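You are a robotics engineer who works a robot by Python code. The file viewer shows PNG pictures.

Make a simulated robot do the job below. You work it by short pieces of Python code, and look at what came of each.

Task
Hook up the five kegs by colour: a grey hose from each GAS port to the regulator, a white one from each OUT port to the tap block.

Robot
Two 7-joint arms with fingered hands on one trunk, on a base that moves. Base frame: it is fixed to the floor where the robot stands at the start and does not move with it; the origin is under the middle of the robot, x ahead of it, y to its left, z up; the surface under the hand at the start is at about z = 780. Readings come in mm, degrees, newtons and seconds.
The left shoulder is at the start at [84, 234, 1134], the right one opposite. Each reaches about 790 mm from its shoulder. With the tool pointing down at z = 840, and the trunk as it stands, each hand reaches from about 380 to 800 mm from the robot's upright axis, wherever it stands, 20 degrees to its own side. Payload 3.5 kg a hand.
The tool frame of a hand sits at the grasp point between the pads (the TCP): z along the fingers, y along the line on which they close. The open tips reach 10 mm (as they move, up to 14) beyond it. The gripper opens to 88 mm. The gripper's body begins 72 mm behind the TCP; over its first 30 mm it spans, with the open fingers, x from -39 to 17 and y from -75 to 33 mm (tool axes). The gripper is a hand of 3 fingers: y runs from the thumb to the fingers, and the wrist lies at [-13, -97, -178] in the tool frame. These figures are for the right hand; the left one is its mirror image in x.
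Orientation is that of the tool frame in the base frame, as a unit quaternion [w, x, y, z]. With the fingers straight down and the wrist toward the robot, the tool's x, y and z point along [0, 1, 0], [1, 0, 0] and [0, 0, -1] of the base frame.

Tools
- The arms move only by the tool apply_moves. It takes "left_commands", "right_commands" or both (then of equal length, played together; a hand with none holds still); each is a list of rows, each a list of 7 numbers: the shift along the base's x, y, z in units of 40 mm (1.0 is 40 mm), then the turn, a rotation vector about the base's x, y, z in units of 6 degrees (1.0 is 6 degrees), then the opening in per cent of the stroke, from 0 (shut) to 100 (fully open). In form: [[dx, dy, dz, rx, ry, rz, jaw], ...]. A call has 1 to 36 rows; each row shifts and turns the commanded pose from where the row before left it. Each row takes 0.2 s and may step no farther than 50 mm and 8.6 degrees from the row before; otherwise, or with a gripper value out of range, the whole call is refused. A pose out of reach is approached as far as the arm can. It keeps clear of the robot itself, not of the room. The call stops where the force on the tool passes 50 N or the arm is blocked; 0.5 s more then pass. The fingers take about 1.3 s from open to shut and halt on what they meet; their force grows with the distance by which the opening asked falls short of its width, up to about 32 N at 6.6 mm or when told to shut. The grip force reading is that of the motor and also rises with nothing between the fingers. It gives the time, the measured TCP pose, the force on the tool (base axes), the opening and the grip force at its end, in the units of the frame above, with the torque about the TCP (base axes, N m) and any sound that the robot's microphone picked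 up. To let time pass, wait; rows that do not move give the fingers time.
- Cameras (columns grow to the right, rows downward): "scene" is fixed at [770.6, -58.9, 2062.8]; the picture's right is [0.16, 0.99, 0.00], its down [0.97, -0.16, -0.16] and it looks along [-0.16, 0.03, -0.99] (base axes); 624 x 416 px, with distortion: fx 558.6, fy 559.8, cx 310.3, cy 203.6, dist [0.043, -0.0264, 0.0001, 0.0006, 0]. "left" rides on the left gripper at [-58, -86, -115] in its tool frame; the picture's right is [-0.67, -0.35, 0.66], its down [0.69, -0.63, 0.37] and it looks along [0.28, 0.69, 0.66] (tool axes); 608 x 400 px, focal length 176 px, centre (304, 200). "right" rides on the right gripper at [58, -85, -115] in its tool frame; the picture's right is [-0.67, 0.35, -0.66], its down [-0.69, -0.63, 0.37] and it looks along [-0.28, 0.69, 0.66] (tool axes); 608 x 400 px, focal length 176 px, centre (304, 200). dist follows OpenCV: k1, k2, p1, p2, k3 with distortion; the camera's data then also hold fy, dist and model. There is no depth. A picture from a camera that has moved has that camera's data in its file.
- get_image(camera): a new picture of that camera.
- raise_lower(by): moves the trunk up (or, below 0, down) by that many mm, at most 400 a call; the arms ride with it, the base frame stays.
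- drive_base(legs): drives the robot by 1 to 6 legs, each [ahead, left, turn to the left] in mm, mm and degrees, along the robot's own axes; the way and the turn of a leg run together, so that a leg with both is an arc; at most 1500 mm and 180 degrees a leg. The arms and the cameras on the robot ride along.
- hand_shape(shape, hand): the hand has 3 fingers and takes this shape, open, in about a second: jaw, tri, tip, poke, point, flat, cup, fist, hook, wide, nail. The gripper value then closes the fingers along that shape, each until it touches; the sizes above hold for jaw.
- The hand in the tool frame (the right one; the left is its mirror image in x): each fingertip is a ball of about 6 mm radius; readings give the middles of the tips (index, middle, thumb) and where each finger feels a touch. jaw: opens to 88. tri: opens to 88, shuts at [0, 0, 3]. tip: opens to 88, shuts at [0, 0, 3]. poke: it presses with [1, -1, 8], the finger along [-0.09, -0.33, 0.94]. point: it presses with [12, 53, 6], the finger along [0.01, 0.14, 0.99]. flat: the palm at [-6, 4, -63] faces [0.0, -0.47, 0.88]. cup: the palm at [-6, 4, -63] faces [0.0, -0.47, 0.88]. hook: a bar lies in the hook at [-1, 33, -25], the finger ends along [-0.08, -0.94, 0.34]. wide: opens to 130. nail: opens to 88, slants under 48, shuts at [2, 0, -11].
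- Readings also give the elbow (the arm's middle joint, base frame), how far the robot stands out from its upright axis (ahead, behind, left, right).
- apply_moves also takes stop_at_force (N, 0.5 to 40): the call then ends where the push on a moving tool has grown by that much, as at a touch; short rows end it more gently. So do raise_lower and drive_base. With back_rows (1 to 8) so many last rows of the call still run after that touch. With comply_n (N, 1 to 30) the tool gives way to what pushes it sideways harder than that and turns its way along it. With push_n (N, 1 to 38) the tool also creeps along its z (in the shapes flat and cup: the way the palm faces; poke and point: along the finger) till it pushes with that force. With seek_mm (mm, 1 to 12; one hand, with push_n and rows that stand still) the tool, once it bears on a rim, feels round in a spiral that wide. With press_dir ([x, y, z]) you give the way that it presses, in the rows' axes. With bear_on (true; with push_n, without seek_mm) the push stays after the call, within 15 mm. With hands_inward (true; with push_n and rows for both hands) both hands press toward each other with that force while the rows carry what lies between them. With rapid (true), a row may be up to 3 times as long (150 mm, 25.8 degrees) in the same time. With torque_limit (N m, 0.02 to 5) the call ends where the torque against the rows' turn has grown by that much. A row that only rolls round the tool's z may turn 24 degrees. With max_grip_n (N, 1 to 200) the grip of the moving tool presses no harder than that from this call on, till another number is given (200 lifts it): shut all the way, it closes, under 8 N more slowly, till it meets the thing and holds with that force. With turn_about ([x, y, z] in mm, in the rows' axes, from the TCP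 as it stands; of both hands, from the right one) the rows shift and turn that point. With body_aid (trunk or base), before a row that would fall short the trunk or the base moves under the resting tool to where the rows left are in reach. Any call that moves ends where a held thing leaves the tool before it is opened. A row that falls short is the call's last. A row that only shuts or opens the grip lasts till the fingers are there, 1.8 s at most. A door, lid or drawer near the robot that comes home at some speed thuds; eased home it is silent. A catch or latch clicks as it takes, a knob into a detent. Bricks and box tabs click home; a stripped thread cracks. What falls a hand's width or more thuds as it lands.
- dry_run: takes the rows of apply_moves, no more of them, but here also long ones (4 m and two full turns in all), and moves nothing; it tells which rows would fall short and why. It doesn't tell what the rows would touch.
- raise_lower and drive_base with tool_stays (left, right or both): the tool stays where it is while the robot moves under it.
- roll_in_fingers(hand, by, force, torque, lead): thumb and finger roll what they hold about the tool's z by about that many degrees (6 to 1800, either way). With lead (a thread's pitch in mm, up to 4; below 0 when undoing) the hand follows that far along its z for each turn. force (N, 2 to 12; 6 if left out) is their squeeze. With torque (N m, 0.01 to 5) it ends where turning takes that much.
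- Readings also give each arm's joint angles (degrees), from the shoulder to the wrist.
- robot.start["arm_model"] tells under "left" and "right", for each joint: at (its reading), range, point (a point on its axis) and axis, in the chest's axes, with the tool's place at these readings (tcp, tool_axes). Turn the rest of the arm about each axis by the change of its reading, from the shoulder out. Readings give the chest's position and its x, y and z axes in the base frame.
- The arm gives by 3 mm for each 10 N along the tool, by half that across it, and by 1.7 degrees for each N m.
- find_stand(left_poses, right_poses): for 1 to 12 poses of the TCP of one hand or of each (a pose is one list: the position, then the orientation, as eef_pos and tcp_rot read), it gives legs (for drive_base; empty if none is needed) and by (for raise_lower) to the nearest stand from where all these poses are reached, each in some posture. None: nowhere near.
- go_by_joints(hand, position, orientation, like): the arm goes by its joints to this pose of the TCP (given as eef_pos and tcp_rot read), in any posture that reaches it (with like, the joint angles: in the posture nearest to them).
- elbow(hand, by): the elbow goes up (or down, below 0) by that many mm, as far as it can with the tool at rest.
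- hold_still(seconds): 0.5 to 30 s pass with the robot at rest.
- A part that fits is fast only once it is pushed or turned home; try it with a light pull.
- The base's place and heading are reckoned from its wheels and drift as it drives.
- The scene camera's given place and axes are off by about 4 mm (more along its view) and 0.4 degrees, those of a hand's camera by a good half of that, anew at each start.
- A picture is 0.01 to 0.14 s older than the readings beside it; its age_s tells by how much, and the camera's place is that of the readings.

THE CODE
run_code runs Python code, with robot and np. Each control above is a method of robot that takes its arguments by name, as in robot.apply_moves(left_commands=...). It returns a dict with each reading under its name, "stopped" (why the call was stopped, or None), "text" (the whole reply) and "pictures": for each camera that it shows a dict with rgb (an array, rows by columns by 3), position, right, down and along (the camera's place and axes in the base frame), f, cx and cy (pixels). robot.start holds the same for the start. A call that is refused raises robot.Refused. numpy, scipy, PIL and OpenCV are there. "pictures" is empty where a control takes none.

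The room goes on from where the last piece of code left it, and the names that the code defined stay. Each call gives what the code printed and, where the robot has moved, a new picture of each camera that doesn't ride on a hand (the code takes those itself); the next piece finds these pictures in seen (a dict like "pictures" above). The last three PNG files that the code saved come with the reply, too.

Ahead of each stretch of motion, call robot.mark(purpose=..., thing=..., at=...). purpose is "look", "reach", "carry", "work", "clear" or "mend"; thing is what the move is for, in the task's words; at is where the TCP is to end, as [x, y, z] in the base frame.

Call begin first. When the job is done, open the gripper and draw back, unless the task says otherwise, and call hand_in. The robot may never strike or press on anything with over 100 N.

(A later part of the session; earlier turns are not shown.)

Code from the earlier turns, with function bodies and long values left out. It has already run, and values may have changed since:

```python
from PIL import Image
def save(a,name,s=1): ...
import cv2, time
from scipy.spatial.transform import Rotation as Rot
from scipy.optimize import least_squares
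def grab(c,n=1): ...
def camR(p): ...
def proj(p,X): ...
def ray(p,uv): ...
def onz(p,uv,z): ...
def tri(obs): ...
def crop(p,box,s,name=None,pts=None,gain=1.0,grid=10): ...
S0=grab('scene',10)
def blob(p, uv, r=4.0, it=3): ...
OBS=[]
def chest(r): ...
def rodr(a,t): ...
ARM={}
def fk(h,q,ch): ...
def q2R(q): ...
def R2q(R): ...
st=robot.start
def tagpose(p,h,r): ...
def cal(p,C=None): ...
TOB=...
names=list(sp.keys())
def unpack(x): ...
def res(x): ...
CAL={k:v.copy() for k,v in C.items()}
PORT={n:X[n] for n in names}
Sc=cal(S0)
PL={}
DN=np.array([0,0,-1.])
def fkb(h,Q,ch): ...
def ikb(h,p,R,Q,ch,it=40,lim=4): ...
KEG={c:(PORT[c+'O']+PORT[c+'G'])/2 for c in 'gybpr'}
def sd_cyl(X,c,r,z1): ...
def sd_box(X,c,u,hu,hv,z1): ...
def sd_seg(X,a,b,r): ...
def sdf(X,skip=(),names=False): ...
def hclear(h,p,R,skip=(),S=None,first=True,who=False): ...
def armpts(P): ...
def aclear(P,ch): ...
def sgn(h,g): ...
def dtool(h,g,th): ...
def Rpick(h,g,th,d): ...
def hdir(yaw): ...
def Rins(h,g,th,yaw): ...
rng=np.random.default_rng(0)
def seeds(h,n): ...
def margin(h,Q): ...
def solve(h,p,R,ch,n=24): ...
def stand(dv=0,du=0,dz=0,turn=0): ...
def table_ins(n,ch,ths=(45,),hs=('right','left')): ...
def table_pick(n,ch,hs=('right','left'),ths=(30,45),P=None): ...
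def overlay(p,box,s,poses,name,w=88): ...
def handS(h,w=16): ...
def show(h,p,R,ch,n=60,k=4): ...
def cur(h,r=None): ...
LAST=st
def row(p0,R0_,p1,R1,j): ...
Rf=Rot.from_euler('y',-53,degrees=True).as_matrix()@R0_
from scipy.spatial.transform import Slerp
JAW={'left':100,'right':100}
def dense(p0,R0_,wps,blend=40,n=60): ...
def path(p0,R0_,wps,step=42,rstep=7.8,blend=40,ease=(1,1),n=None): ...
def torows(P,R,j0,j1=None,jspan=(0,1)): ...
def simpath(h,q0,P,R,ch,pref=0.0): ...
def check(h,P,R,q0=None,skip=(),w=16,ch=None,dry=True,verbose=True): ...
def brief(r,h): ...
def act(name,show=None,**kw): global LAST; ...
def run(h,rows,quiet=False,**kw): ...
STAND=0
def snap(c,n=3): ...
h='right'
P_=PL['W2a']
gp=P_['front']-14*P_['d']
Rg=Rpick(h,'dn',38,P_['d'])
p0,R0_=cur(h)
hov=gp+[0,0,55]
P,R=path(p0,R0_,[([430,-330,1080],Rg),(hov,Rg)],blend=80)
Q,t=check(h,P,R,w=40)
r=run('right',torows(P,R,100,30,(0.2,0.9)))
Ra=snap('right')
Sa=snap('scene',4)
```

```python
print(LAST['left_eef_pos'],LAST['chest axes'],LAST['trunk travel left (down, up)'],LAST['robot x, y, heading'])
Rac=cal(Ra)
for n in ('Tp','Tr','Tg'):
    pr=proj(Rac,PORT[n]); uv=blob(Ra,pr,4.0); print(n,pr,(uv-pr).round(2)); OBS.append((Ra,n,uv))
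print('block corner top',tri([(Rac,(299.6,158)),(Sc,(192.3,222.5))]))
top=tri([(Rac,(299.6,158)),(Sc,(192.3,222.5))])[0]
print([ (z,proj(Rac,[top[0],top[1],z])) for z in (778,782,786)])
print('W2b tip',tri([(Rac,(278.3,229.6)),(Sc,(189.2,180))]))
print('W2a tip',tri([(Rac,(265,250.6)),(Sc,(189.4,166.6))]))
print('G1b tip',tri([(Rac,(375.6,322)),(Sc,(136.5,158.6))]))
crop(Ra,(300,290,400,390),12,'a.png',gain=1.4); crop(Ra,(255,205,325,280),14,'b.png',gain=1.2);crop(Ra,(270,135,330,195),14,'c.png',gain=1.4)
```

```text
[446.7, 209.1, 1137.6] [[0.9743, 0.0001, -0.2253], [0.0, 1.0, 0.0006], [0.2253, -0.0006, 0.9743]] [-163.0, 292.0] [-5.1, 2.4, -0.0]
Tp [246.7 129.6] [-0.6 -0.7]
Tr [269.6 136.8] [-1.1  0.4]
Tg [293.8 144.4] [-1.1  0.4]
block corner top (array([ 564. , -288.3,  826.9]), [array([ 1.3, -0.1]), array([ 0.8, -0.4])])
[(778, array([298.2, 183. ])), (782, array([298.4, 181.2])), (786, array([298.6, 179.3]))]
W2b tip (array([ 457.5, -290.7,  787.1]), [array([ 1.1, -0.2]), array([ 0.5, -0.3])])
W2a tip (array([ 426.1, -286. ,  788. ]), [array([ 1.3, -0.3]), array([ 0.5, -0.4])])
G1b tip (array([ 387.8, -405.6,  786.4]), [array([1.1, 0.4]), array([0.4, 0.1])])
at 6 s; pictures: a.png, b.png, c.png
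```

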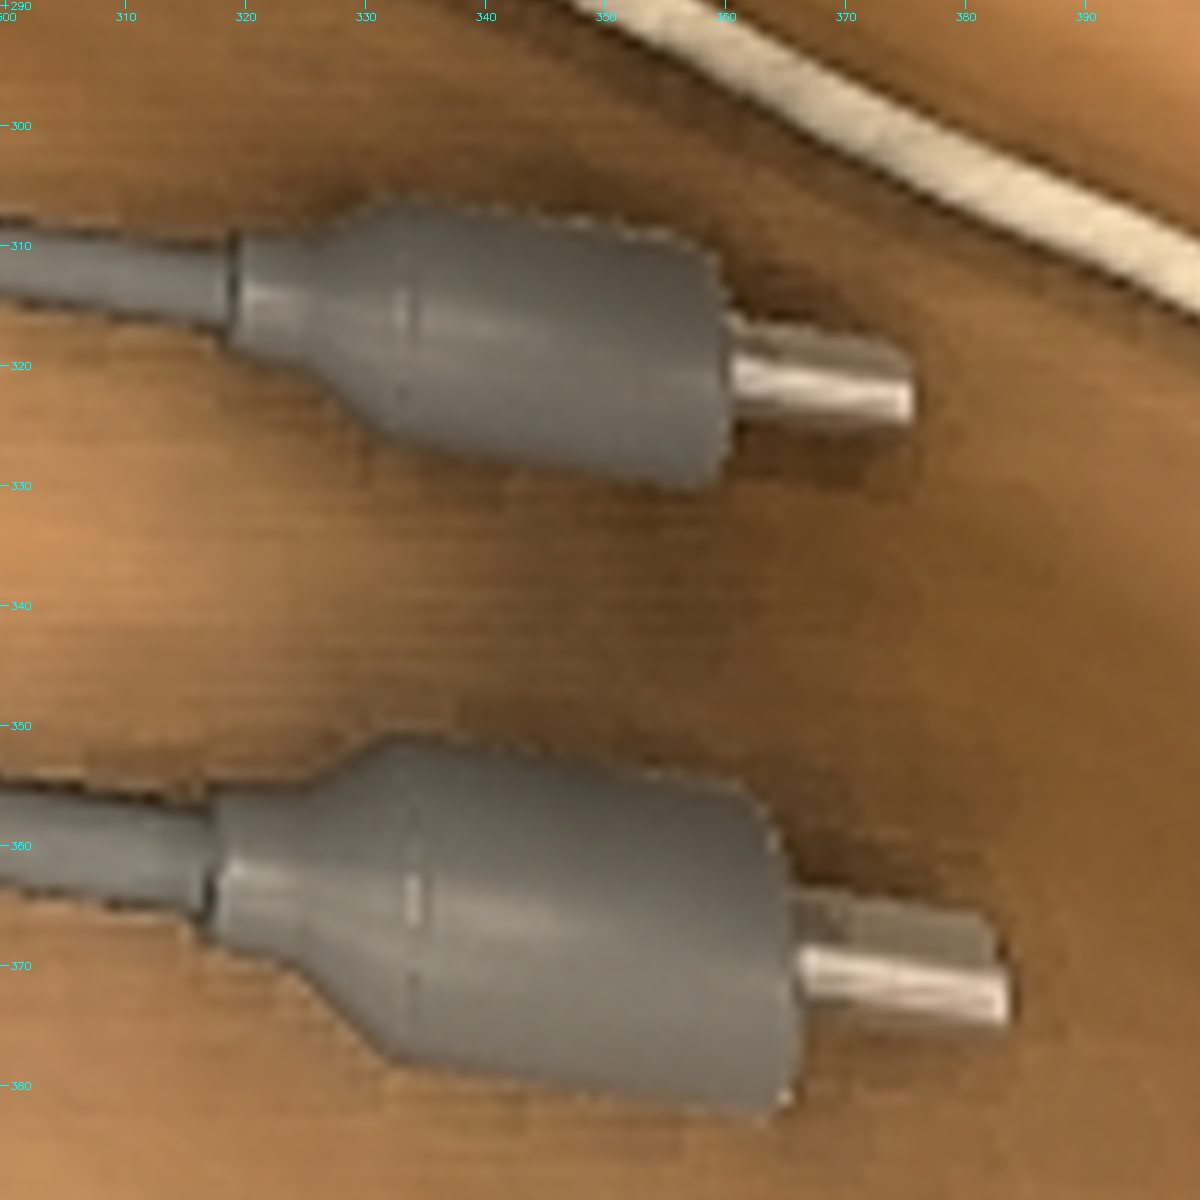

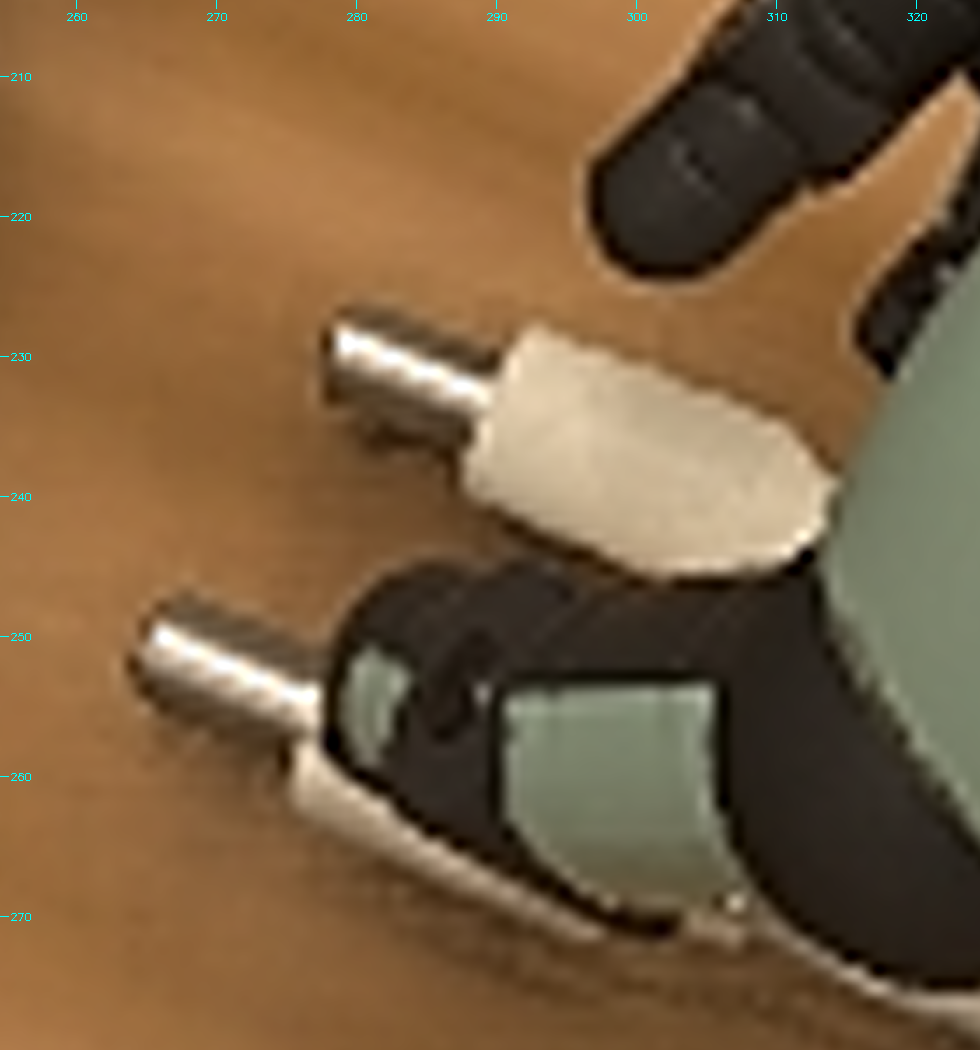

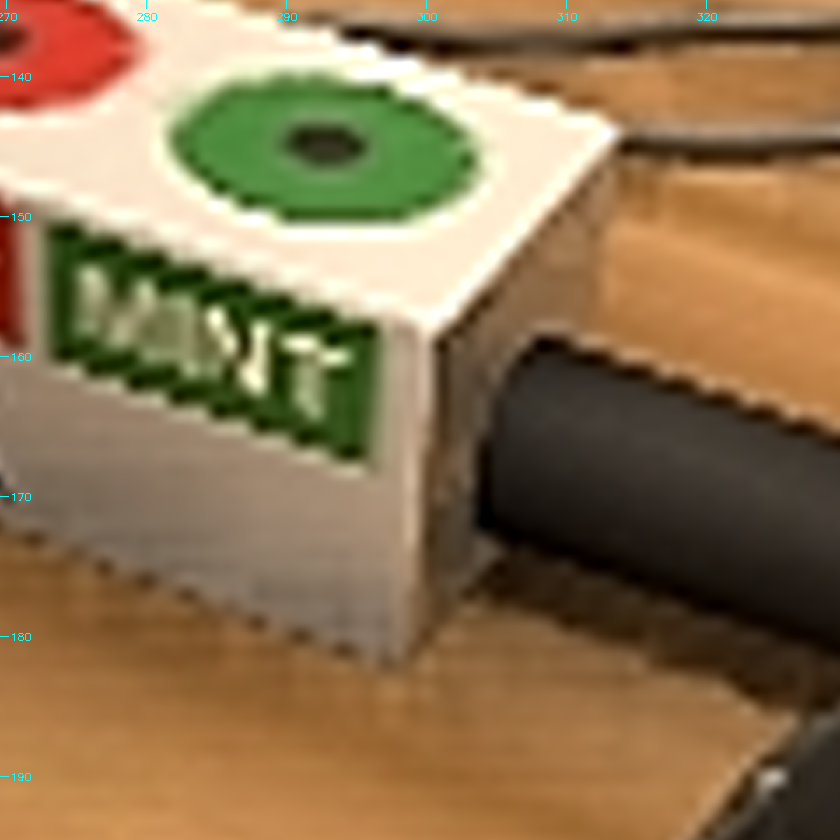

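```python
from scipy.ndimage import map_coordinates
from scipy.optimize import minimize
ZT=779.5
PRO={'W':dict(rp=4.3,Lp=15.5,R=7.7,Lh=22.5),'G':dict(rp=3.1,Lp=15.5,R=7.7,Lh=22.5)}
def silh(pc,F,d,kind,pro=None):
    m=pro or PRO[kind]; o=np.array(pc['position']); v=F-o; v/=np.linalg.norm(v)
    n=np.cross(d,v); n/=np.linalg.norm(n); b=np.cross(n,d)   # b: along view, across axis
    X=[];N=[]
    for s,r,sl in [(s,m['rp'],0) for s in np.arange(5,m['Lp']-0.5,1.5)]+[(-s,m['R'],0) for s in np.arange(1,m['Lh'],1.5)]+[(-m['Lh']-s,m['R']-s*.55,.55) for s in (2,3.5,5)]+[(-m['Lh']-s,3.8,0) for s in (9,10.5,12)]:
        for sg in (1,-1): X.append(F+s*d+sg*r*n); N.append(sg*n-sl*d)
    side=1 if v@d>0 else -1     # seen from behind: the near rim is the outline; from the front: the far rim
    for s,r,angs in ((0,m['R'],(-65,-55,-45,-35,35,45,55,65)),(m['Lp'],m['rp'],(-50,-35,-20,-7,7,20,35,50))):
        for a in np.radians(angs):
            e=-side*np.cos(a)*b+np.sin(a)*n; X.append(F+s*d+r*e); N.append(d*np.cos(a)+np.sin(a)*n*abs(v@d))
    X=np.array(X);N=np.array(N); uv=proj(pc,X); nn=proj(pc,X+0.3*N)-uv; nn/=np.linalg.norm(nn,axis=1,keepdims=True)+1e-9
    return uv,nn
def prep(p):
    if 'lab' not in p:
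        lab=cv2.cvtColor(np.clip(p['rgb']/255,0,1).astype(np.float32),cv2.COLOR_RGB2Lab); lab[...,0]*=0.5; p['lab']=lab
    return p['lab']
def samp(lab,uv): return np.stack([map_coordinates(lab[...,k],[uv[:,1],uv[:,0]],order=1,mode='nearest') for k in range(3)],1)
def escore(p,pc,F,d,kind,pro=None,dl=0.7):
    uv,nn=silh(pc,F,d,kind,pro); lab=prep(p)
    g=np.linalg.norm(samp(lab,uv+dl*nn)-samp(lab,uv-dl*nn),axis=1); g=g/(g+15)
    if 'mask' in p: g=g*(map_coordinates(p['mask'].astype(np.float32),[uv[:,1],uv[:,0]],order=1,mode='nearest')<0.3)
    return g.mean()
def fitplug(pics,F0,d0,kind,basis,rot,rad=3,arad=4,n=150,prior=0.0,wts=None):
    pcs=[cal(p) for p in pics]; basis=np.array(basis,float); rot=np.array(rot,float).reshape(-1,3); nb=len(basis); wts=wts or [1]*len(pics)
    def pose(x): 
        d=Rot.from_rotvec(np.radians(x[nb:]@rot)).apply(d0) if len(rot) else d0
        return F0-10*d0+x[:nb]@basis+10*d,d
    sc=np.r_[[rad]*nb,[arad]*len(rot)]
    def f(x,dl=0.7): return -sum(w*escore(p,pc,*pose(x),kind,dl=dl) for w,p,pc in zip(wts,pics,pcs))+prior*np.sum((x/sc)**2)
    Xs=np.vstack([np.zeros(len(sc)),rng.uniform(-1,1,(n,len(sc)))*sc]); v=[f(x,1.1) for x in Xs]; best=None
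    for i in np.argsort(v)[:4]:
        s=minimize(f,Xs[i],method='Nelder-Mead',options=dict(xatol=.03,fatol=1e-4,initial_simplex=np.vstack([Xs[i],Xs[i]+np.diag(sc*.25)])))
        if best is None or s.fun<best.fun: best=s
    return pose(best.x)+(round(-best.fun,3),best.x)
def view(p,F,d,kind,half=28,px=560,gain=1.2,pts=None,center=None):
    pc=cal(p); c=proj(pc,F-8*d if center is None else center); s=max(1,px//(2*half)); box=(int(c[0])-half,int(c[1])-half,int(c[0])+half,int(c[1])+half)
    im=crop(p,box,s,gain=gain,pts=None if pts is None else proj(pc,pts))
    for u,v in silh(pc,F,d,kind)[0]: cv2.circle(im,(int(round((u-box[0])*s+(s-1)/2)),int(round((v-box[1])*s+(s-1)/2))),1,(255,0,0),-1)
    return im
def tile(ims,name):
    H=max(i.shape[0] for i in ims); Image.fromarray(np.concatenate([np.pad(i,((0,H-i.shape[0]),(0,4),(0,0))) for i in ims],1)).save(name)
EX=np.eye(3); ims=[]
for n in ('G1a','G1b','W2b','W2a'):
    F0=PL[n]['front'].copy(); F0[2]=ZT+7.7
    a=fitplug([Ra],F0,PL[n]['d'],n[0],EX[:2],EX[2]); b=fitplug([S0],F0,PL[n]['d'],n[0],EX[:2],EX[2])
    print(n,a[0],a[1].round(2).tolist(),a[2],'| scene',b[0],b[1].round(2).tolist(),b[2])
    ims.append(view(Ra,a[0],a[1],n[0],half=40 if n[0]=='G' else 28,px=400))
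tile(ims,'a.png')
```

```text
G1a [ 353.9 -391.5  787.2] [0.13, -0.99, 0.0] 0.286 | scene [ 353.5 -395.   787.2] [0.14, -0.99, 0.0] 0.3
G1b [ 385.5 -387.7  787.2] [0.13, -0.99, 0.0] 0.298 | scene [ 385.8 -390.6  787.2] [0.12, -0.99, 0.0] 0.296
W2b [ 455.3 -305.2  787.2] [0.12, 0.99, 0.0] 0.404 | scene [ 456.3 -308.9  787.2] [0.17, 0.99, 0.0] 0.443
W2a [ 426.3 -300.6  787.2] [0.14, 0.99, 0.0] 0.308 | scene [ 424.8 -304.   787.2] [0.16, 0.99, 0.0] 0.436
at 6 s; pictures: a.png
```

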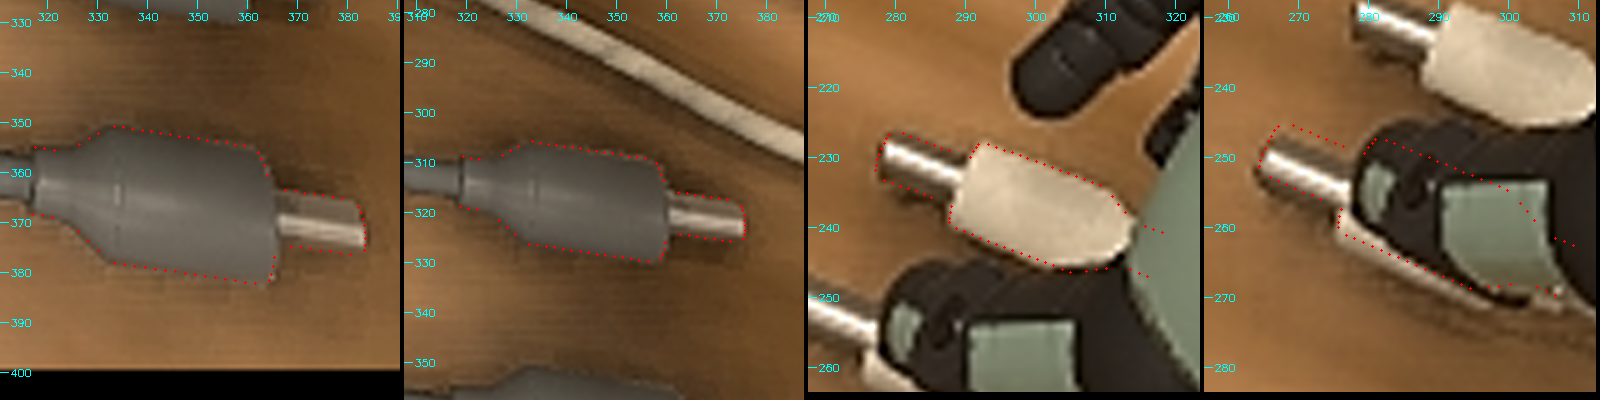

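```python
FEAT=[]  # (picture,name,uv,sigma,z or None)
for p,n,uv in TOB: FEAT.append((p,'t'+n,np.array(uv,float),1.0))
for n in ('G1a','G1b','W2b'):
    F0=PL[n]['front'].copy(); F0[2]=ZT+7.7
    for p in (Ra,S0):
        a=fitplug([p],F0,PL[n]['d'],n[0],EX[:2],EX[2]); FEAT.append((p,'m'+n,proj(cal(p),a[0]-10*a[1]),0.35))
OBS=[o for o in OBS if not (o[0] is Ra and o[1]=='Tp')]; OBS.append((Ra,'Tp',blob(Ra,(245.9,130.1),3.2)))
STD={0:np.zeros(3)}   # world = Rz(th)*odom + (x,y) for each stand
def Tst(s,D=None):
    x=(D or STD)[s]; return Rot.from_euler('z',x[2],degrees=True).as_matrix(),np.array([x[0],x[1],0])
def cal(p,C=None,D=None,dv=None):
    C=C or CAL; c=C[p['name']]+(p.get('dv',0) if dv is None else dv); R=camR(p); R2=Rot.from_rotvec(np.radians(c[3:])).as_matrix()@R
    q={k:v for k,v in p.items()}; pos=np.array(p['position'])+R.T@c[:3]
    if p['name']!='scene' and p['stand']!=0:
        Rz,t=Tst(p['stand'],D); pos=Rz@pos+t; R2=R2@Rz.T
    q['position']=pos; q['right'],q['down'],q['along']=R2; return q
def bundle(apply=True,verbose=True):
    global CAL,PORT,STD,ZT,KEG
    pics={id(o[0]):o[0] for o in OBS+FEAT}; hp=[i for i in pics if pics[i]['name']!='scene']; fn=sorted(set(o[1] for o in FEAT)); ss=[s for s in STD if s!=0]
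    f0={n:onz(cal(p),uv,ZT+7.7)[:2] for p,n,uv,_ in FEAT}
    x0=np.r_[CAL['scene'],CAL['left'],CAL['right'],PORT['gO'][2],PORT['Tg'][2],ZT,np.concatenate([PORT[n][:2] for n in names]),np.concatenate([f0[n] for n in fn]),np.concatenate([np.zeros(0)]+[STD[s] for s in ss]),np.zeros(6*len(hp))]
    def un(x):
        C={'scene':x[0:6],'left':x[6:12],'right':x[12:18]}; X={}; o=21
        for n in names: X[n]=np.array([x[o],x[o+1],x[18] if n[0].islower() else x[19]]); o+=2
        for n in fn: X[n]=np.array([x[o],x[o+1],x[20]+7.7]); o+=2
        D={0:np.zeros(3)}
        for s in ss: D[s]=x[o:o+3]; o+=3
        DV={i:x[o+6*k:o+6*k+6] for k,i in enumerate(hp)}
        return C,X,D,DV
    grp={i:[(n,uv,0.2) for p,n,uv in OBS if id(p)==i]+[(n,uv,sg) for p,n,uv,sg in FEAT if id(p)==i] for i in pics}
    def res(x):
        C,X,D,DV=un(x); r=[]
        for i,p in pics.items():
            g=grp[i]; r.append(((np.atleast_2d(proj(cal(p,C,D,DV.get(i,np.zeros(6))),[X[n] for n,_,_ in g]))-np.array([uv for _,uv,_ in g]))/np.array([[s] for _,_,s in g])).ravel())
        r+=[C['scene']/np.array([3,3,6,.3,.3,.3]),C['left']/np.array([1.7,1.7,2,.2,.2,.2]),C['right']/np.array([1.7,1.7,2,.2,.2,.2])]
        r+=[DV[i]/np.array([.3,.3,.3,.07,.07,.07]) for i in hp]+[D[s]/np.array([30,30,3]) for s in ss]
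        for blk in (names[10:15],names[15:20]):
            r+=[(X[blk[k+1]]-X[blk[k]]-(X[blk[4]]-X[blk[0]])/4)[:2]/0.05 for k in range(3)]
        return np.concatenate(r)
    s=least_squares(res,x0,loss='soft_l1',x_scale='jac',max_nfev=40); C,X,D,DV=un(s.x)
    if verbose:
        print({k:v.round(2).tolist() for k,v in C.items()},'rms %.2f'%np.sqrt(np.mean(s.fun**2)),'z',s.x[18:21].round(2),{k:v.round(2).tolist() for k,v in D.items() if k})
        print('max port shift',max(np.linalg.norm(X[n]-PORT[n]) for n in names).round(2),'mean',np.mean([X[n]-PORT[n] for n in names],0))
    if apply:
        CAL={k:v.copy() for k,v in C.items()}; PORT={n:X[n] for n in names}; STD={k:v.copy() for k,v in D.items()}; ZT=float(s.x[20]); KEG={c:(PORT[c+'O']+PORT[c+'G'])/2 for c in 'gybpr'}
    return X
X=bundle()
def replug(n,pics):
    F0=PL[n]['front'].copy(); F0[2]=ZT+7.7; a=fitplug(pics,F0,PL[n]['d'],n[0],EX[:2],EX[2],rad=4); PL[n]=dict(front=a[0],d=a[1]); return a
for n in ('W2a','W2b'):
    for p in (S0,Ra): 
        F0=PL[n]['front'].copy(); F0[2]=ZT+7.7; print(n,fitplug([p],F0,PL[n]['d'],n[0],EX[:2],EX[2])[:3])
print(PORT['Ty'],[np.linalg.norm(PORT[c+'O']-PORT[c+'G']).round(2) for c in 'gybpr'])
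```

```text
{'scene': [-1.78, -0.79, 1.71, -0.26, -0.22, 0.02], 'left': [-3.67, 0.42, 0.15, 0.02, 0.2, 0.01], 'right': [-0.14, -1.25, -0.51, -0.06, 0.12, -0.02]} rms 0.46 z [974.  829.9 780.8] {}
max port shift 2.84 mean [0.5 2.3 1.1]
W2a (array([ 425.6, -301.2,  788.5]), array([0.2, 1. , 0. ]), np.float64(0.435))
W2a (array([ 427.3, -299.9,  788.5]), array([0.1, 1. , 0. ]), np.float64(0.309))
W2b (array([ 457.1, -306.1,  788.5]), array([0.2, 1. , 0. ]), np.float64(0.442))
W2b (array([ 456.4, -304.5,  788.5]), array([0.1, 1. , 0. ]), np.float64(0.406))
[631.3 -84.9 829.9] [np.float64(46.01), np.float64(45.99), np.float64(46.03), np.float64(45.98), np.float64(46.04)]
at 6 s; pictures: none, as the robot has not moved
```

```python
PL['W2a']=dict(front=np.array([425.3,-300.2,ZT+7.7]),d=hdir(81.5))
GS=13.0
def gpose(h,g,th,P_,gs=None):
    R=Rpick(h,g,th,P_['d']); return P_['front']-(gs or GS)*P_['d']-3*R[:,2],R
def ipose(h,g,th,yaw,n,up=0,gs=None):
    R=Rins(h,g,th,yaw); return PORT[n]+[0,0,(gs or GS)+up]-3*R[:,2],R
def handS(h,w=16):
    S=[]
    def seg(a,b,r0,r1,n):
        for t in np.linspace(0,1,n): S.append(list(np.array(a)*(1-t)+np.array(b)*t)+[r0*(1-t)+r1*t])
    y=w/2+6; tb=np.array([6,-24,-62.]); tt=np.array([0,-y,3.]); tm=tb*.42+tt*.58+[0,-5,0]
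    seg(tt,tm,6,8,4); seg(tm,tb,10,15,4)
    b=np.array([4,33,-62.]); t=np.array([0,y,3.]); m=b*.45+t*.55+[0,8,0]; seg(t,m,6,7,4); seg(m,b,7,9,4)
    seg([-14,33,-62],[-12,24,-28],9,7,3); seg([-10,10,-28],[-7,-3,-39],7,6,2)
    seg([-6,25,-74],[-10,-35,-100],20,24,4)
    W=np.array([-12.7,-97,-178]); a=np.array([0,.602,.798]); b=np.array([0,.798,-.602])
    for t in np.arange(8)*np.pi/4: S.append(list(W+76*a+19*(np.cos(t)*b+np.sin(t)*np.array([1,0,0])))+[15])
    seg(W+45*a,W,34,42,3)
    seg([18,-56,-122],[58,-88,-119],8,8,3); S.append([60,-89,-119,16])
    S=np.array(S)
    if h=='left': S[:,0]*=-1
    return S
HS={h:handS(h) for h in ARM}
h='right'; gp,Rg=gpose(h,'dn',38,PL['W2a']); p0,R0_=cur(h)
ip,Ri=ipose(h,'dn',38,48,'Ty',up=45)
P1,R1=path(p0,R0_,[(gp+[0,0,25],Rg),(gp,Rg)],step=16,blend=10)
mid=Slerp([0,1],Rot.from_matrix([Rg,Ri]))(0.35).as_matrix()
P2,R2=path(gp,Rg,[(gp+[5,0,50],Rg),([540,-290,920],mid),(ip+[-15,-40,40],Ri),(ip,Ri)],step=35)
check(h,P1,R1,w=26)
Q,t=check(h,np.concatenate([P1,P2[1:]]),np.concatenate([R1,R2[1:]]),skip=('table',)); print(Q[::2].round())
```

```text
rows 6 hand clear (15.7, 'table', [2.0, -24.0, -15.0]) at 6 | sim err 21 margin 2 arm clear 102@5 minJ6 3 end [   4.   97.  -28.  124. -162.    9.  -72.] elbow [ 113. -541. 1092.]
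  dry: right hand would fall short: row 1, 2, 3, 4, 5, 6 (row 1: joint 3, 5 at its end (1 is at the shoulder); short by 6.0 mm and 0.0 degrees; another posture of the arm reaches the last pose; with body_aid the robot looks for a place from which the rows are in reac
rows 31 hand clear (46.5, 'kegg', [-6.0, 25.0, -74.0]) at 25 | sim err 21 margin 2 arm clear 72@30 minJ6 1 end [ 102.   52. -106.   68. -162.  -63. -148.] elbow [ 373. -362. 1118.]
  dry: right hand would fall short: row 1, 2, 3, 4, 5, 6, 10, 11, 12, 13, 14, 15, 16, 17, 18, 19, 20, 21, 22, 23, 24, 25, 26, 27, 28 (row 1: joint 3, 5 at its end (1 is at the shoulder); short by 6.0 mm and 0.0 degrees; another posture of the arm reaches the last pos
[[ 120.  113. -145.  128. -162.    3.  -66.]
 [  49.  108.  -73.  127. -162.    5.  -62.]
 [   4.   98.  -28.  124. -162.    9.  -71.]
 [   3.  100.  -26.  125. -161.    8.  -70.]
 [   7.  107.  -24.  125. -159.    3.  -69.]
 [  43.  105.  -57.  121. -162.   -5.  -74.]
 [  66.  102.  -77.  115. -162.  -14.  -81.]
 [  78.   98.  -86.  108. -162.  -23.  -87.]
 [  79.   93.  -85.  104. -162.  -30.  -96.]
 [  82.   89.  -87.  100. -162.  -36. -105.]
 [  87.   84.  -90.   95. -162.  -43. -113.]
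 [  92.   78.  -95.   90. -162.  -49. -122.]
 [  97.   72.  -99.   85. -162.  -56. -130.]
 [ 102.   66. -103.   79. -162.  -62. -138.]
 [ 104.   58. -106.   72. -162.  -65. -146.]
 [ 102.   52. -106.   68. -162.  -63. -148.]]
at 6 s; pictures: scene
```

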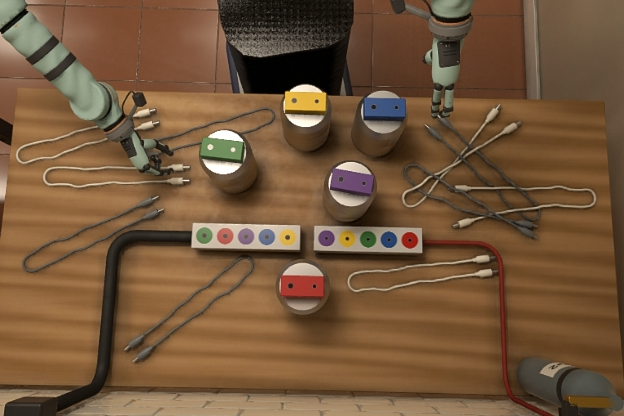

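```python
def simb(h,Q0,P,R,ch,sub=2):
    Q=np.array(Q0,float); N=len(Q); out=[Q];E=[np.zeros(N)];PJ=[fkb(h,Q,ch)[2]]
    for i in range(1,len(P)):
        for t in np.arange(1,sub+1)/sub:
            Rm=Slerp([0,1],Rot.from_matrix([R[i-1],R[i]]))(t).as_matrix()
            Q,e,pj=ikb(h,P[i-1]*(1-t)+P[i]*t,Rm,Q,ch,it=3,lim=0)
        out.append(Q);E.append(e);PJ.append(pj)
    return np.array(out),np.array(E),np.array(PJ)
def quality(h,Qs,E,PJ,ch):
    T,N,_=Qs.shape; mg=margin(h,Qs.reshape(-1,7)).reshape(T,N).min(0); ac=aclear(PJ.reshape(-1,7,3),ch).reshape(T,N).min(0)
    j6=np.abs(Qs[...,5]).min(0); j2=107-Qs[...,1].max(0); sp_=np.abs(np.diff(Qs,axis=0)).max((0,2)) if T>1 else np.zeros(N)
    sc=np.minimum.reduce([np.minimum(mg,30),ac/2,j6+8,j2+3])-5*np.maximum(E.max(0)-1.5,0)-0.3*np.maximum(sp_-15,0)
    return sc,mg,ac,j6,j2
def best_posture(h,P,R,ch=None,n=120,k=5,verbose=True):
    ch=ch or chest(LAST); Q,e,_=ikb(h,P[0],R[0],seeds(h,n),ch); Q=Q[e<1]
    if not len(Q): print('  no IK'); return []
    Qs,E,PJ=simb(h,Q,P,R,ch); sc,mg,ac,j6,j2=quality(h,Qs,E,PJ,ch); res_=[]
    for i in np.argsort(-sc):
        if any(np.abs(Q[i]-q).max()<25 for q,_ in res_): continue
        res_.append((Q[i],sc[i]))
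        if verbose: print('  ',Q[i].round().astype(int).tolist(),'->',Qs[-1,i].round().astype(int).tolist(),'score %.0f margin %.0f armclear %.0f j6 %.0f j2 %.0f'%(sc[i],mg[i],ac[i],j6[i],j2[i]))
        if len(res_)>=k: break
    return res_
def jcheck(h,q1,q0=None,w=30,ch=None,skip=(),verbose=True):
    ch=ch or chest(LAST); q0=np.array(LAST[h+'_joint angles'] if q0 is None else q0); t=np.linspace(0,1,25)[:,None]; Q=q0*(1-t)+np.array(q1)*t
    x,R,PJ,A=fkb(h,Q,ch); S=handS(h,w); cl=[hclear(h,p,r,S=S,who=True,skip=skip) for p,r in zip(x,R)]; i=int(np.argmin([c[0] for c in cl]))
    dev=sd_seg(x,x[0],x[-1]+1e-3,0).max()
    if verbose: print('   joint path: hand',cl[i],'@',i,'arm %.0f dev %.0f sink %.0f maxdq %.0f'%(aclear(PJ,ch).min(),dev,min(x[0,2],x[-1,2])-x[:,2].min(),np.abs(Q[-1]-Q[0]).max()))
    return min(cl[i][0],aclear(PJ,ch).min()),dev,x
hov=gp+[0,0,55]
PA=np.concatenate([[hov],P1[1:],P2[1:],[ip-[0,0,45]]]);RA=np.concatenate([[Rg],R1[1:],R2[1:],[Ri]])
for q,s_ in best_posture(h,PA,RA,k=7): jcheck(h,q)
```

```text
[-16, 83, 10, 127, 81, -32, 63] -> [61, 29, -17, 63, 126, -99, -104] score 3 margin 17 armclear 6 j6 26 j2 22
   [-33, 106, 13, 126, 35, -7, 108] -> [79, 48, -69, 64, -54, 69, 12] score 1 margin 18 armclear 43 j6 1 j2 1
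   [104, 0, 129, 130, 71, 158, 24] -> [112, -1, 144, 63, 72, 126, -63] score -0 margin 0 armclear -0 j6 126 j2 94
   [23, 112, -45, 130, -23, -6, 168] -> [69, 42, -46, 63, -80, 79, 17] score -2 margin 0 armclear 32 j6 1 j2 -5
   [19, 112, -42, 129, 152, 6, -14] -> [64, 36, -33, 63, 136, -88, -111] score -2 margin 3 armclear 22 j6 1 j2 -5
   [-33, 106, 13, 126, -149, 6, -74] -> [96, 49, -103, 64, -164, -62, -151] score -2 margin 0 armclear 50 j6 1 j2 0
   [11, 21, 33, 129, -159, 113, 167] -> [61, 28, -16, 63, -117, 100, 14] score -4 margin 5 armclear -9 j6 99 j2 71
   joint path: hand (1.0, 'kegg', [-6.0, 25.0, -74.0]) @ 15 arm 111 dev 120 sink 17 maxdq 247
   joint path: hand (30.7, 'table', [0.0, -21.0, 3.0]) @ 20 arm 151 dev 67 sink 20 maxdq 200
   joint path: hand (18.6, 'kegg', [0.0, -21.0, 3.0]) @ 2 arm 31 dev 613 sink 0 maxdq 277
   joint path: hand (36.9, 'table', [0.0, -21.0, 3.0]) @ 20 arm 157 dev 67 sink 13 maxdq 232
   joint path: hand (41.3, 'table', [0.0, -21.0, 3.0]) @ 20 arm 157 dev 52 sink 8 maxdq 317
   joint path: hand (44.5, 'table', [0.0, 21.0, 3.0]) @ 16 arm 151 dev 19 sink 11 maxdq 161
   joint path: hand (-34.6, 'kegg', [-9.0, -15.0, -91.0]) @ 9 arm -1 dev 269 sink 0 maxdq 231
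at 6 s; pictures: none, as the robot has not moved
```

```python
def seeds(h,n):
    m=ARM[h]; Q=rng.uniform(m['rng'][:,0],m['rng'][:,1],(n,7)); Q[:,0]=rng.uniform(-20,140,n); Q[:,1]=rng.uniform(15,115,n); Q[:,2]=rng.uniform(-140,20,n); Q[:,3]=rng.uniform(40,120,n); return Q
ch=chest(LAST); qn=np.array(LAST['right_joint angles'])
Q,e,PJ=ikb(h,hov,Rg,seeds(h,400),ch); Q=Q[e<1];PJ=PJ[e<1]
k=(np.abs(Q[:,4]+Q[:,6]+230)<60); Qk=Q[k]; Pk=PJ[k]; o=np.argsort(Qk[:,0]); last=None
for i in o:
    if last is None or np.abs(Qk[i]-last).max()>12: print(Qk[i].round().astype(int).tolist(),Pk[i,3].round()); last=Qk[i]
for yaw in (28,34,40):
    p_,R_=ipose(h,'dn',38,yaw,'Ty'); print(yaw,hclear(h,p_,R_,first=False,skip=('tap',),who=True))
    Q,e,PJ=ikb(h,p_,R_,seeds(h,200),ch); k=(e<1)&(Q[:,5]<0)&(Q[:,4]<0); 
    for q,c in list(zip(Q[k],aclear(PJ[k],ch)))[:4]: print('   ',q.round().astype(int).tolist(),round(c))
```

```text
[-38, 108, 18, 126, -160, 6, -62] [ 110. -531. 1152.]
[-31, 105, 12, 126, -142, 7, -82] [ 105. -534. 1143.]
[-30, 143, -11, 126, -63, -40, -116] [ 218. -439. 1250.]
[-30, 105, 11, 126, -139, 8, -85] [ 103. -534. 1142.]
[-26, 103, 9, 126, -128, 10, -98] [  98. -537. 1132.]
[-23, 127, -8, 127, -66, -21, -133] [ 167. -490. 1217.]
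[-22, 98, 8, 127, -118, 15, -114] [  86. -541. 1110.]
[-20, 121, -8, 127, -62, -15, -143] [ 149. -505. 1200.]
[-19, 91, 8, 127, -114, 22, -124] [  73. -544. 1082.]
[-15, 81, 10, 127, -115, 35, -136] [  55. -540. 1031.]
[-11, 68, 14, 128, -120, 50, -146] [  43. -524.  971.]
[-10, 115, -14, 128, -46, -9, -165] [ 131. -519. 1180.]
[-9, 63, 15, 128, -123, 56, -150] [  40. -514.  946.]
[-8, 115, -15, 128, -44, -8, -168] [ 130. -520. 1178.]
[-7, 60, 16, 128, -125, 61, -153] [  40. -506.  930.]
28 (28.2, 'kegg', [-13.0, -97.0, -178.0])
    [100, 55, -110, 84, -158, -28, -164] 29
    [101, 55, -111, 84, -156, -28, -166] 29
    [100, 55, -110, 84, -157, -28, -164] 29
    [102, 55, -113, 84, -153, -28, -168] 29
34 (43.1, 'kegg', [-13.0, -83.0, -160.0])
    [100, 54, -109, 79, -160, -38, -160] 39
    [104, 52, -118, 79, -147, -40, -168] 39
    [100, 54, -109, 79, -160, -38, -160] 39
    [100, 54, -110, 79, -159, -38, -160] 39
40 (53.5, 'reg', [1.0, 25.0, -16.0])
    [107, 48, -124, 73, -140, -51, -168] 47
    [99, 52, -109, 73, -160, -48, -157] 45
    [112, -8, 136, 72, -5, -128, -148] 4
    [106, 49, -122, 73, -142, -51, -167] 47
at 6 s; pictures: none, as the robot has not moved
```

```python
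def plan_carry(h,gp,Rg,ip,Ri,via,step=35):
    n=len(via); wps=[(gp+[0,0,45],Rg)]+[(v,Slerp([0,1],Rot.from_matrix([Rg,Ri]))(f).as_matrix()) for v,f in via]+[(ip,Ri)]
    return path(gp,Rg,wps,step=step)
for yaw in (36,48):
  ip,Ri=ipose(h,'dn',38,yaw,'Ty',up=45)
  P2,R2=plan_carry(h,gp,Rg,ip,Ri,[([540,-290,920],.4),(ip+[-15,-40,40],.95)])
  PA=np.concatenate([[hov],P1[1:],P2[1:],[ip-[0,0,45]]]);RA=np.concatenate([[Rg],R1[1:],R2[1:],[Ri]])
  Q,e,_=ikb(h,hov,Rg,seeds(h,500),ch); Q=Q[(e<1)]; Q=Q[np.abs(Q[:,4]+Q[:,6]-130)<70]
  Qs,E,PJ=simb(h,Q,PA,RA,ch); sc,mg,ac,j6,j2=quality(h,Qs,E,PJ,ch); sc=np.minimum(mg,ac/2)-5*np.maximum(E.max(0)-2,0); done=[]
  print('yaw',yaw)
  for i in np.argsort(-sc):
    if any(np.abs(Q[i]-q).max()<15 for q in done): continue
    done.append(Q[i]); print('  ',Q[i].round().astype(int).tolist(),'->',Qs[-1,i].round().astype(int).tolist(),'margin %.0f ac %.0f j6 %.0f j2 %.0f err %.1f'%(mg[i],ac[i],j6[i],j2[i],E[:,i].max()),PJ[0,i,3].round())
    if len(done)>7: break
```

```text
yaw 36
   [-32, 106, 13, 126, 37, -7, 107] -> [79, 54, -74, 77, -48, 46, 28] margin 18 ac 36 j6 1 j2 1 err 0.3 [ 106. -533. 1146.]
   [-27, 104, 10, 126, 52, -9, 91] -> [83, 54, -80, 77, -40, 44, 24] margin 18 ac 38 j6 1 j2 1 err 0.8 [ 100. -536. 1136.]
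   [-38, 108, 18, 126, 22, -6, 122] -> [75, 52, -66, 77, -57, 50, 32] margin 18 ac 34 j6 1 j2 -1 err 0.2 [ 110. -530. 1152.]
   [-49, 109, 28, 125, 7, -5, 137] -> [70, 50, -58, 77, -67, 54, 35] margin 17 ac 31 j6 1 j2 -2 err 0.4 [ 114. -528. 1157.]
   [22, 112, -45, 129, 153, 6, -15] -> [60, 41, -36, 76, 125, -68, -104] margin 9 ac 18 j6 1 j2 -5 err 0.2 [ 122. -526. 1168.]
   [-23, 98, 8, 127, 69, -14, 75] -> [87, 55, -87, 77, -31, 43, 19] margin 17 ac 39 j6 2 j2 1 err 4.0 [  87. -541. 1112.]
   [43, 112, -66, 130, 159, 6, -22] -> [58, 37, -29, 76, 120, -75, -101] margin 5 ac 11 j6 2 j2 -5 err 1.2 [ 121. -527. 1166.]
   [-16, 83, 10, 127, 82, -32, 63] -> [56, 33, -21, 76, 116, -81, -98] margin 17 ac 3 j6 27 j2 22 err 0.0 [  58. -542. 1041.]
yaw 48
   [-36, 107, 16, 126, 28, -6, 116] -> [75, 46, -61, 64, -64, 72, 14] margin 18 ac 41 j6 1 j2 -0 err 0.0 [ 109. -531. 1150.]
   [-30, 105, 11, 126, 44, -7, 100] -> [78, 47, -67, 64, -57, 70, 13] margin 18 ac 43 j6 1 j2 1 err 0.1 [ 104. -534. 1142.]
   [-46, 109, 25, 125, 10, -5, 134] -> [72, 44, -53, 64, -72, 75, 16] margin 18 ac 36 j6 1 j2 -2 err 0.2 [ 113. -529. 1156.]
   [-25, 102, 9, 127, 59, -10, 84] -> [80, 48, -71, 64, -52, 68, 11] margin 17 ac 44 j6 2 j2 1 err 0.4 [  96. -538. 1129.]
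   [24, 112, -47, 130, 154, 6, -16] -> [62, 32, -24, 63, 130, -94, -107] margin 10 ac 14 j6 2 j2 -5 err 0.6 [ 122. -526. 1168.]
   [-19, 91, 8, 127, 77, -22, 67] -> [61, 30, -19, 63, 127, -97, -105] margin 17 ac 9 j6 8 j2 8 err 0.2 [  73. -544. 1082.]
   [46, 112, -69, 130, 160, 6, -23] -> [83, 49, -78, 64, -45, 66, 9] margin 4 ac 45 j6 4 j2 -5 err 2.0 [ 121. -527. 1166.]
   [61, 112, -85, 131, 160, 6, -24] -> [86, 49, -83, 64, -39, 65, 6] margin 4 ac 46 j6 5 j2 -5 err 1.1 [ 120. -528. 1164.]
at 6 s; pictures: none, as the robot has not moved
```

```python
like=[-27,104,10,126,52,-9,91]; jcheck(h,like)
robot.mark(purpose='mend',thing='right arm posture over the white hose plug',at=[float(v) for v in hov])
r=act('go_by_joints','right',hand='right',position=[float(v) for v in hov],orientation=R2q(Rg),like=like); print(r['chest position'])
p0,R0_=cur(h)
P1,R1=path(p0,R0_,[(gp+[0,0,25],Rg),(gp,Rg)],step=16,blend=10)
ip,Ri=ipose(h,'dn',38,45,'Ty',up=45)
P2,R2=plan_carry(h,gp,Rg,ip,Ri,[([540,-290,920],.4),(ip+[-15,-40,40],.95)])
Q,t=check(h,np.concatenate([P1,P2[1:]]),np.concatenate([R1,R2[1:]]),skip=('table',))
Rb=snap('right'); a=fitplug([Rb],PL['W2b']['front']+[1,2,0.5],PL['W2b']['d'],'W',EX[:2],EX[2]); print(a, gp, p0)
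tile([view(Rb,PL['W2a']['front'],PL['W2a']['d'],'W',half=40)],'a.png')
```

```text
joint path: hand (35.0, 'table', [0.0, -21.0, 3.0]) @ 20 arm 152 dev 65 sink 15 maxdq 217
right t 9.7 stopped None pos [423.0, -315.3, 843.7] F [0.1, -0.2, 0.1] T [0.0, -0.05, 0.0] w 27.7 gf 0.0 
   q [89.3, 112.2, -114.3, 130.4, -13.8, -5.5, 152.5] elbow [117.3, -527.2, 1163.6]
[40.0, -0.7, 1080.9]
rows 29 hand clear (48.5, 'kegg', [-6.0, 25.0, -74.0]) at 23 | sim err 1 margin 2 arm clear 41@28 minJ6 1 end [ 70.  45. -43.  70. -82.  77.  27.] elbow [ 348. -377.  987.]
  dry: every row is in reach
(array([ 455.7, -304.1,  788.5]), array([0.1, 1. , 0. ]), np.float64(0.374), array([-1.4,  1.5,  0.3])) [ 423.1 -314.9  790.9] [ 423.  -315.3  843.7]
at 10 s; pictures: scene, a.png
```

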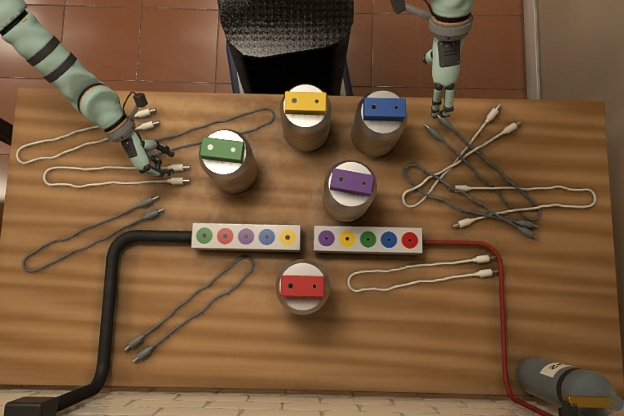

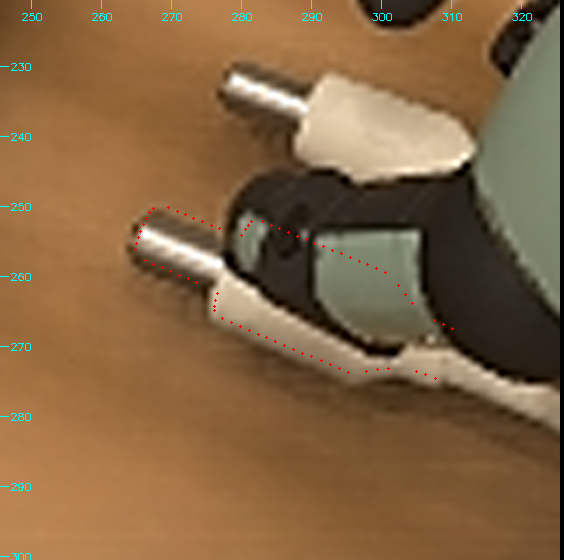

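```python
PL['W2a']['front']=PL['W2a']['front']+[-0.7,0.8,0]
gp,Rg=gpose(h,'dn',38,PL['W2a']); p0,R0_=cur(h)
P1,R1=path(p0,R0_,[(gp+[0,0,25],Rg),(gp,Rg)],step=18,blend=10)
robot.mark(purpose='reach',thing='white hose for the yellow keg, first plug',at=[float(v) for v in gp])
r=run(h,torows(P1,R1,30,28))
if np.linalg.norm(r['right_force'])<6:
    r=run(h,[[0,0,0,0,0,0,0]]); print(r['right_fingertips'])
Rb=snap('right')
tile([view(Rb,PL['W2a']['front'],PL['W2a']['d'],'W',half=40,px=800)],'a.png')
```

```text
right t 11.3 stopped None pos [422.5, -313.6, 791.0] F [0.3, 0.4, -0.2] T [-0.01, 0.01, 0.01] w 27.7 gf 0.0 
   q [83.5, 112.5, -110.2, 131.8, -35.0, -9.3, 173.6] elbow [132.4, -526.2, 1126.9]
   right joints allow a turn about the tool's z of : [0.0, 0.0]
right t 12.8 stopped None pos [422.6, -314.2, 791.5] F [0.2, 0.2, 2.0] T [0.01, -0.02, -0.02] w 12.0 gf 29.1 
   q [83.5, 112.6, -110.3, 131.8, -35.0, -9.2, 173.6] elbow [131.3, -527.7, 1129.0]
   left_mean force : [0.01, 0.02, 0.02]
   right_mean force : [0.02, 0.1, 0.46]
   right_touch : [[1.3, 6.5, 2.4], None, [-1.0, -7.7, 2.8]]
   right joints allow a turn about the tool's z of : [0.0, 0.0]
[[1.2, 8.8, 2.4], [-7.6, -3.4, -44.1], [0.4, -10.7, 1.8]]
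at 13 s; pictures: scene, a.png
```

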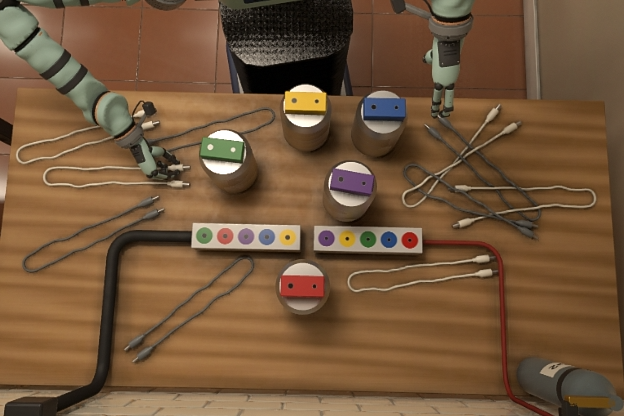

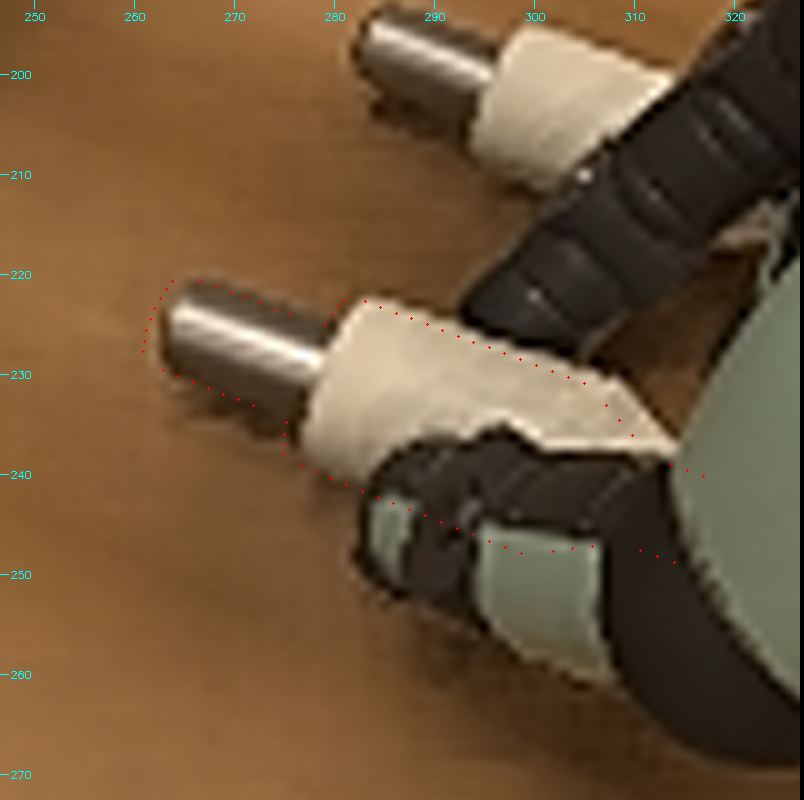

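```python
JAW[h]=0
p0,R0_=cur(h); ip,Ri=ipose(h,'dn',38,45,'Ty',up=35)
P2,R2=plan_carry(h,p0,R0_,ip,Ri,[([540,-290,920],.4),(ip+[-15,-40,40],.95)])
Q,t=check(h,P2,R2,skip=('table',))
if 'every row' in t:
    robot.mark(purpose='carry',thing='white hose plug to the yellow port of the tap block',at=[float(v) for v in ip])
    r=run(h,torows(P2,R2,0),quiet=False)
    Rb=snap('right'); Sb=snap('scene'); p0,R0_=cur(h)
    F=p0+3*R0_[:,2]+GS*R0_@dtool(h,'dn',38)
    tile([view(Rb,F,R0_@dtool(h,'dn',38),'W',half=50,px=700,pts=[PORT['Ty']]),view(Sb,F,DN,'W',half=35,px=700,pts=[PORT['Ty']])],'a.png'); save(Rb['rgb'],'b.png',2)
```

```text
rows 23 hand clear (44.6, 'kegg', [-6.0, 25.0, -74.0]) at 17 | sim err 0 margin 10 arm clear 66@22 minJ6 1 end [ 105.   59. -101.   77.  -20.   55.    8.] elbow [ 372. -387. 1096.]
  dry: every row is in reach
right t 13.9 stopped stopped in row 4 (right hand): the held thing left the tool; the commanded pose is now the measured one pos [427.5, -314.5, 824.7] F [-0.3, -0.8, 0.1] T [-0.03, 0.01, 0.04] w 0.0 gf 9.9 
   q [72.7, 116.9, -93.3, 134.2, -14.2, -5.1, 153.2] elbow [118.6, -522.7, 1141.3]
   right joints allow a turn about the tool's z of : [0.0, 0.0]
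   stopped in row 4 (right hand) : the held thing left the tool; the commanded pose is now the measured one
at 14 s; pictures: scene, a.png, b.png
```

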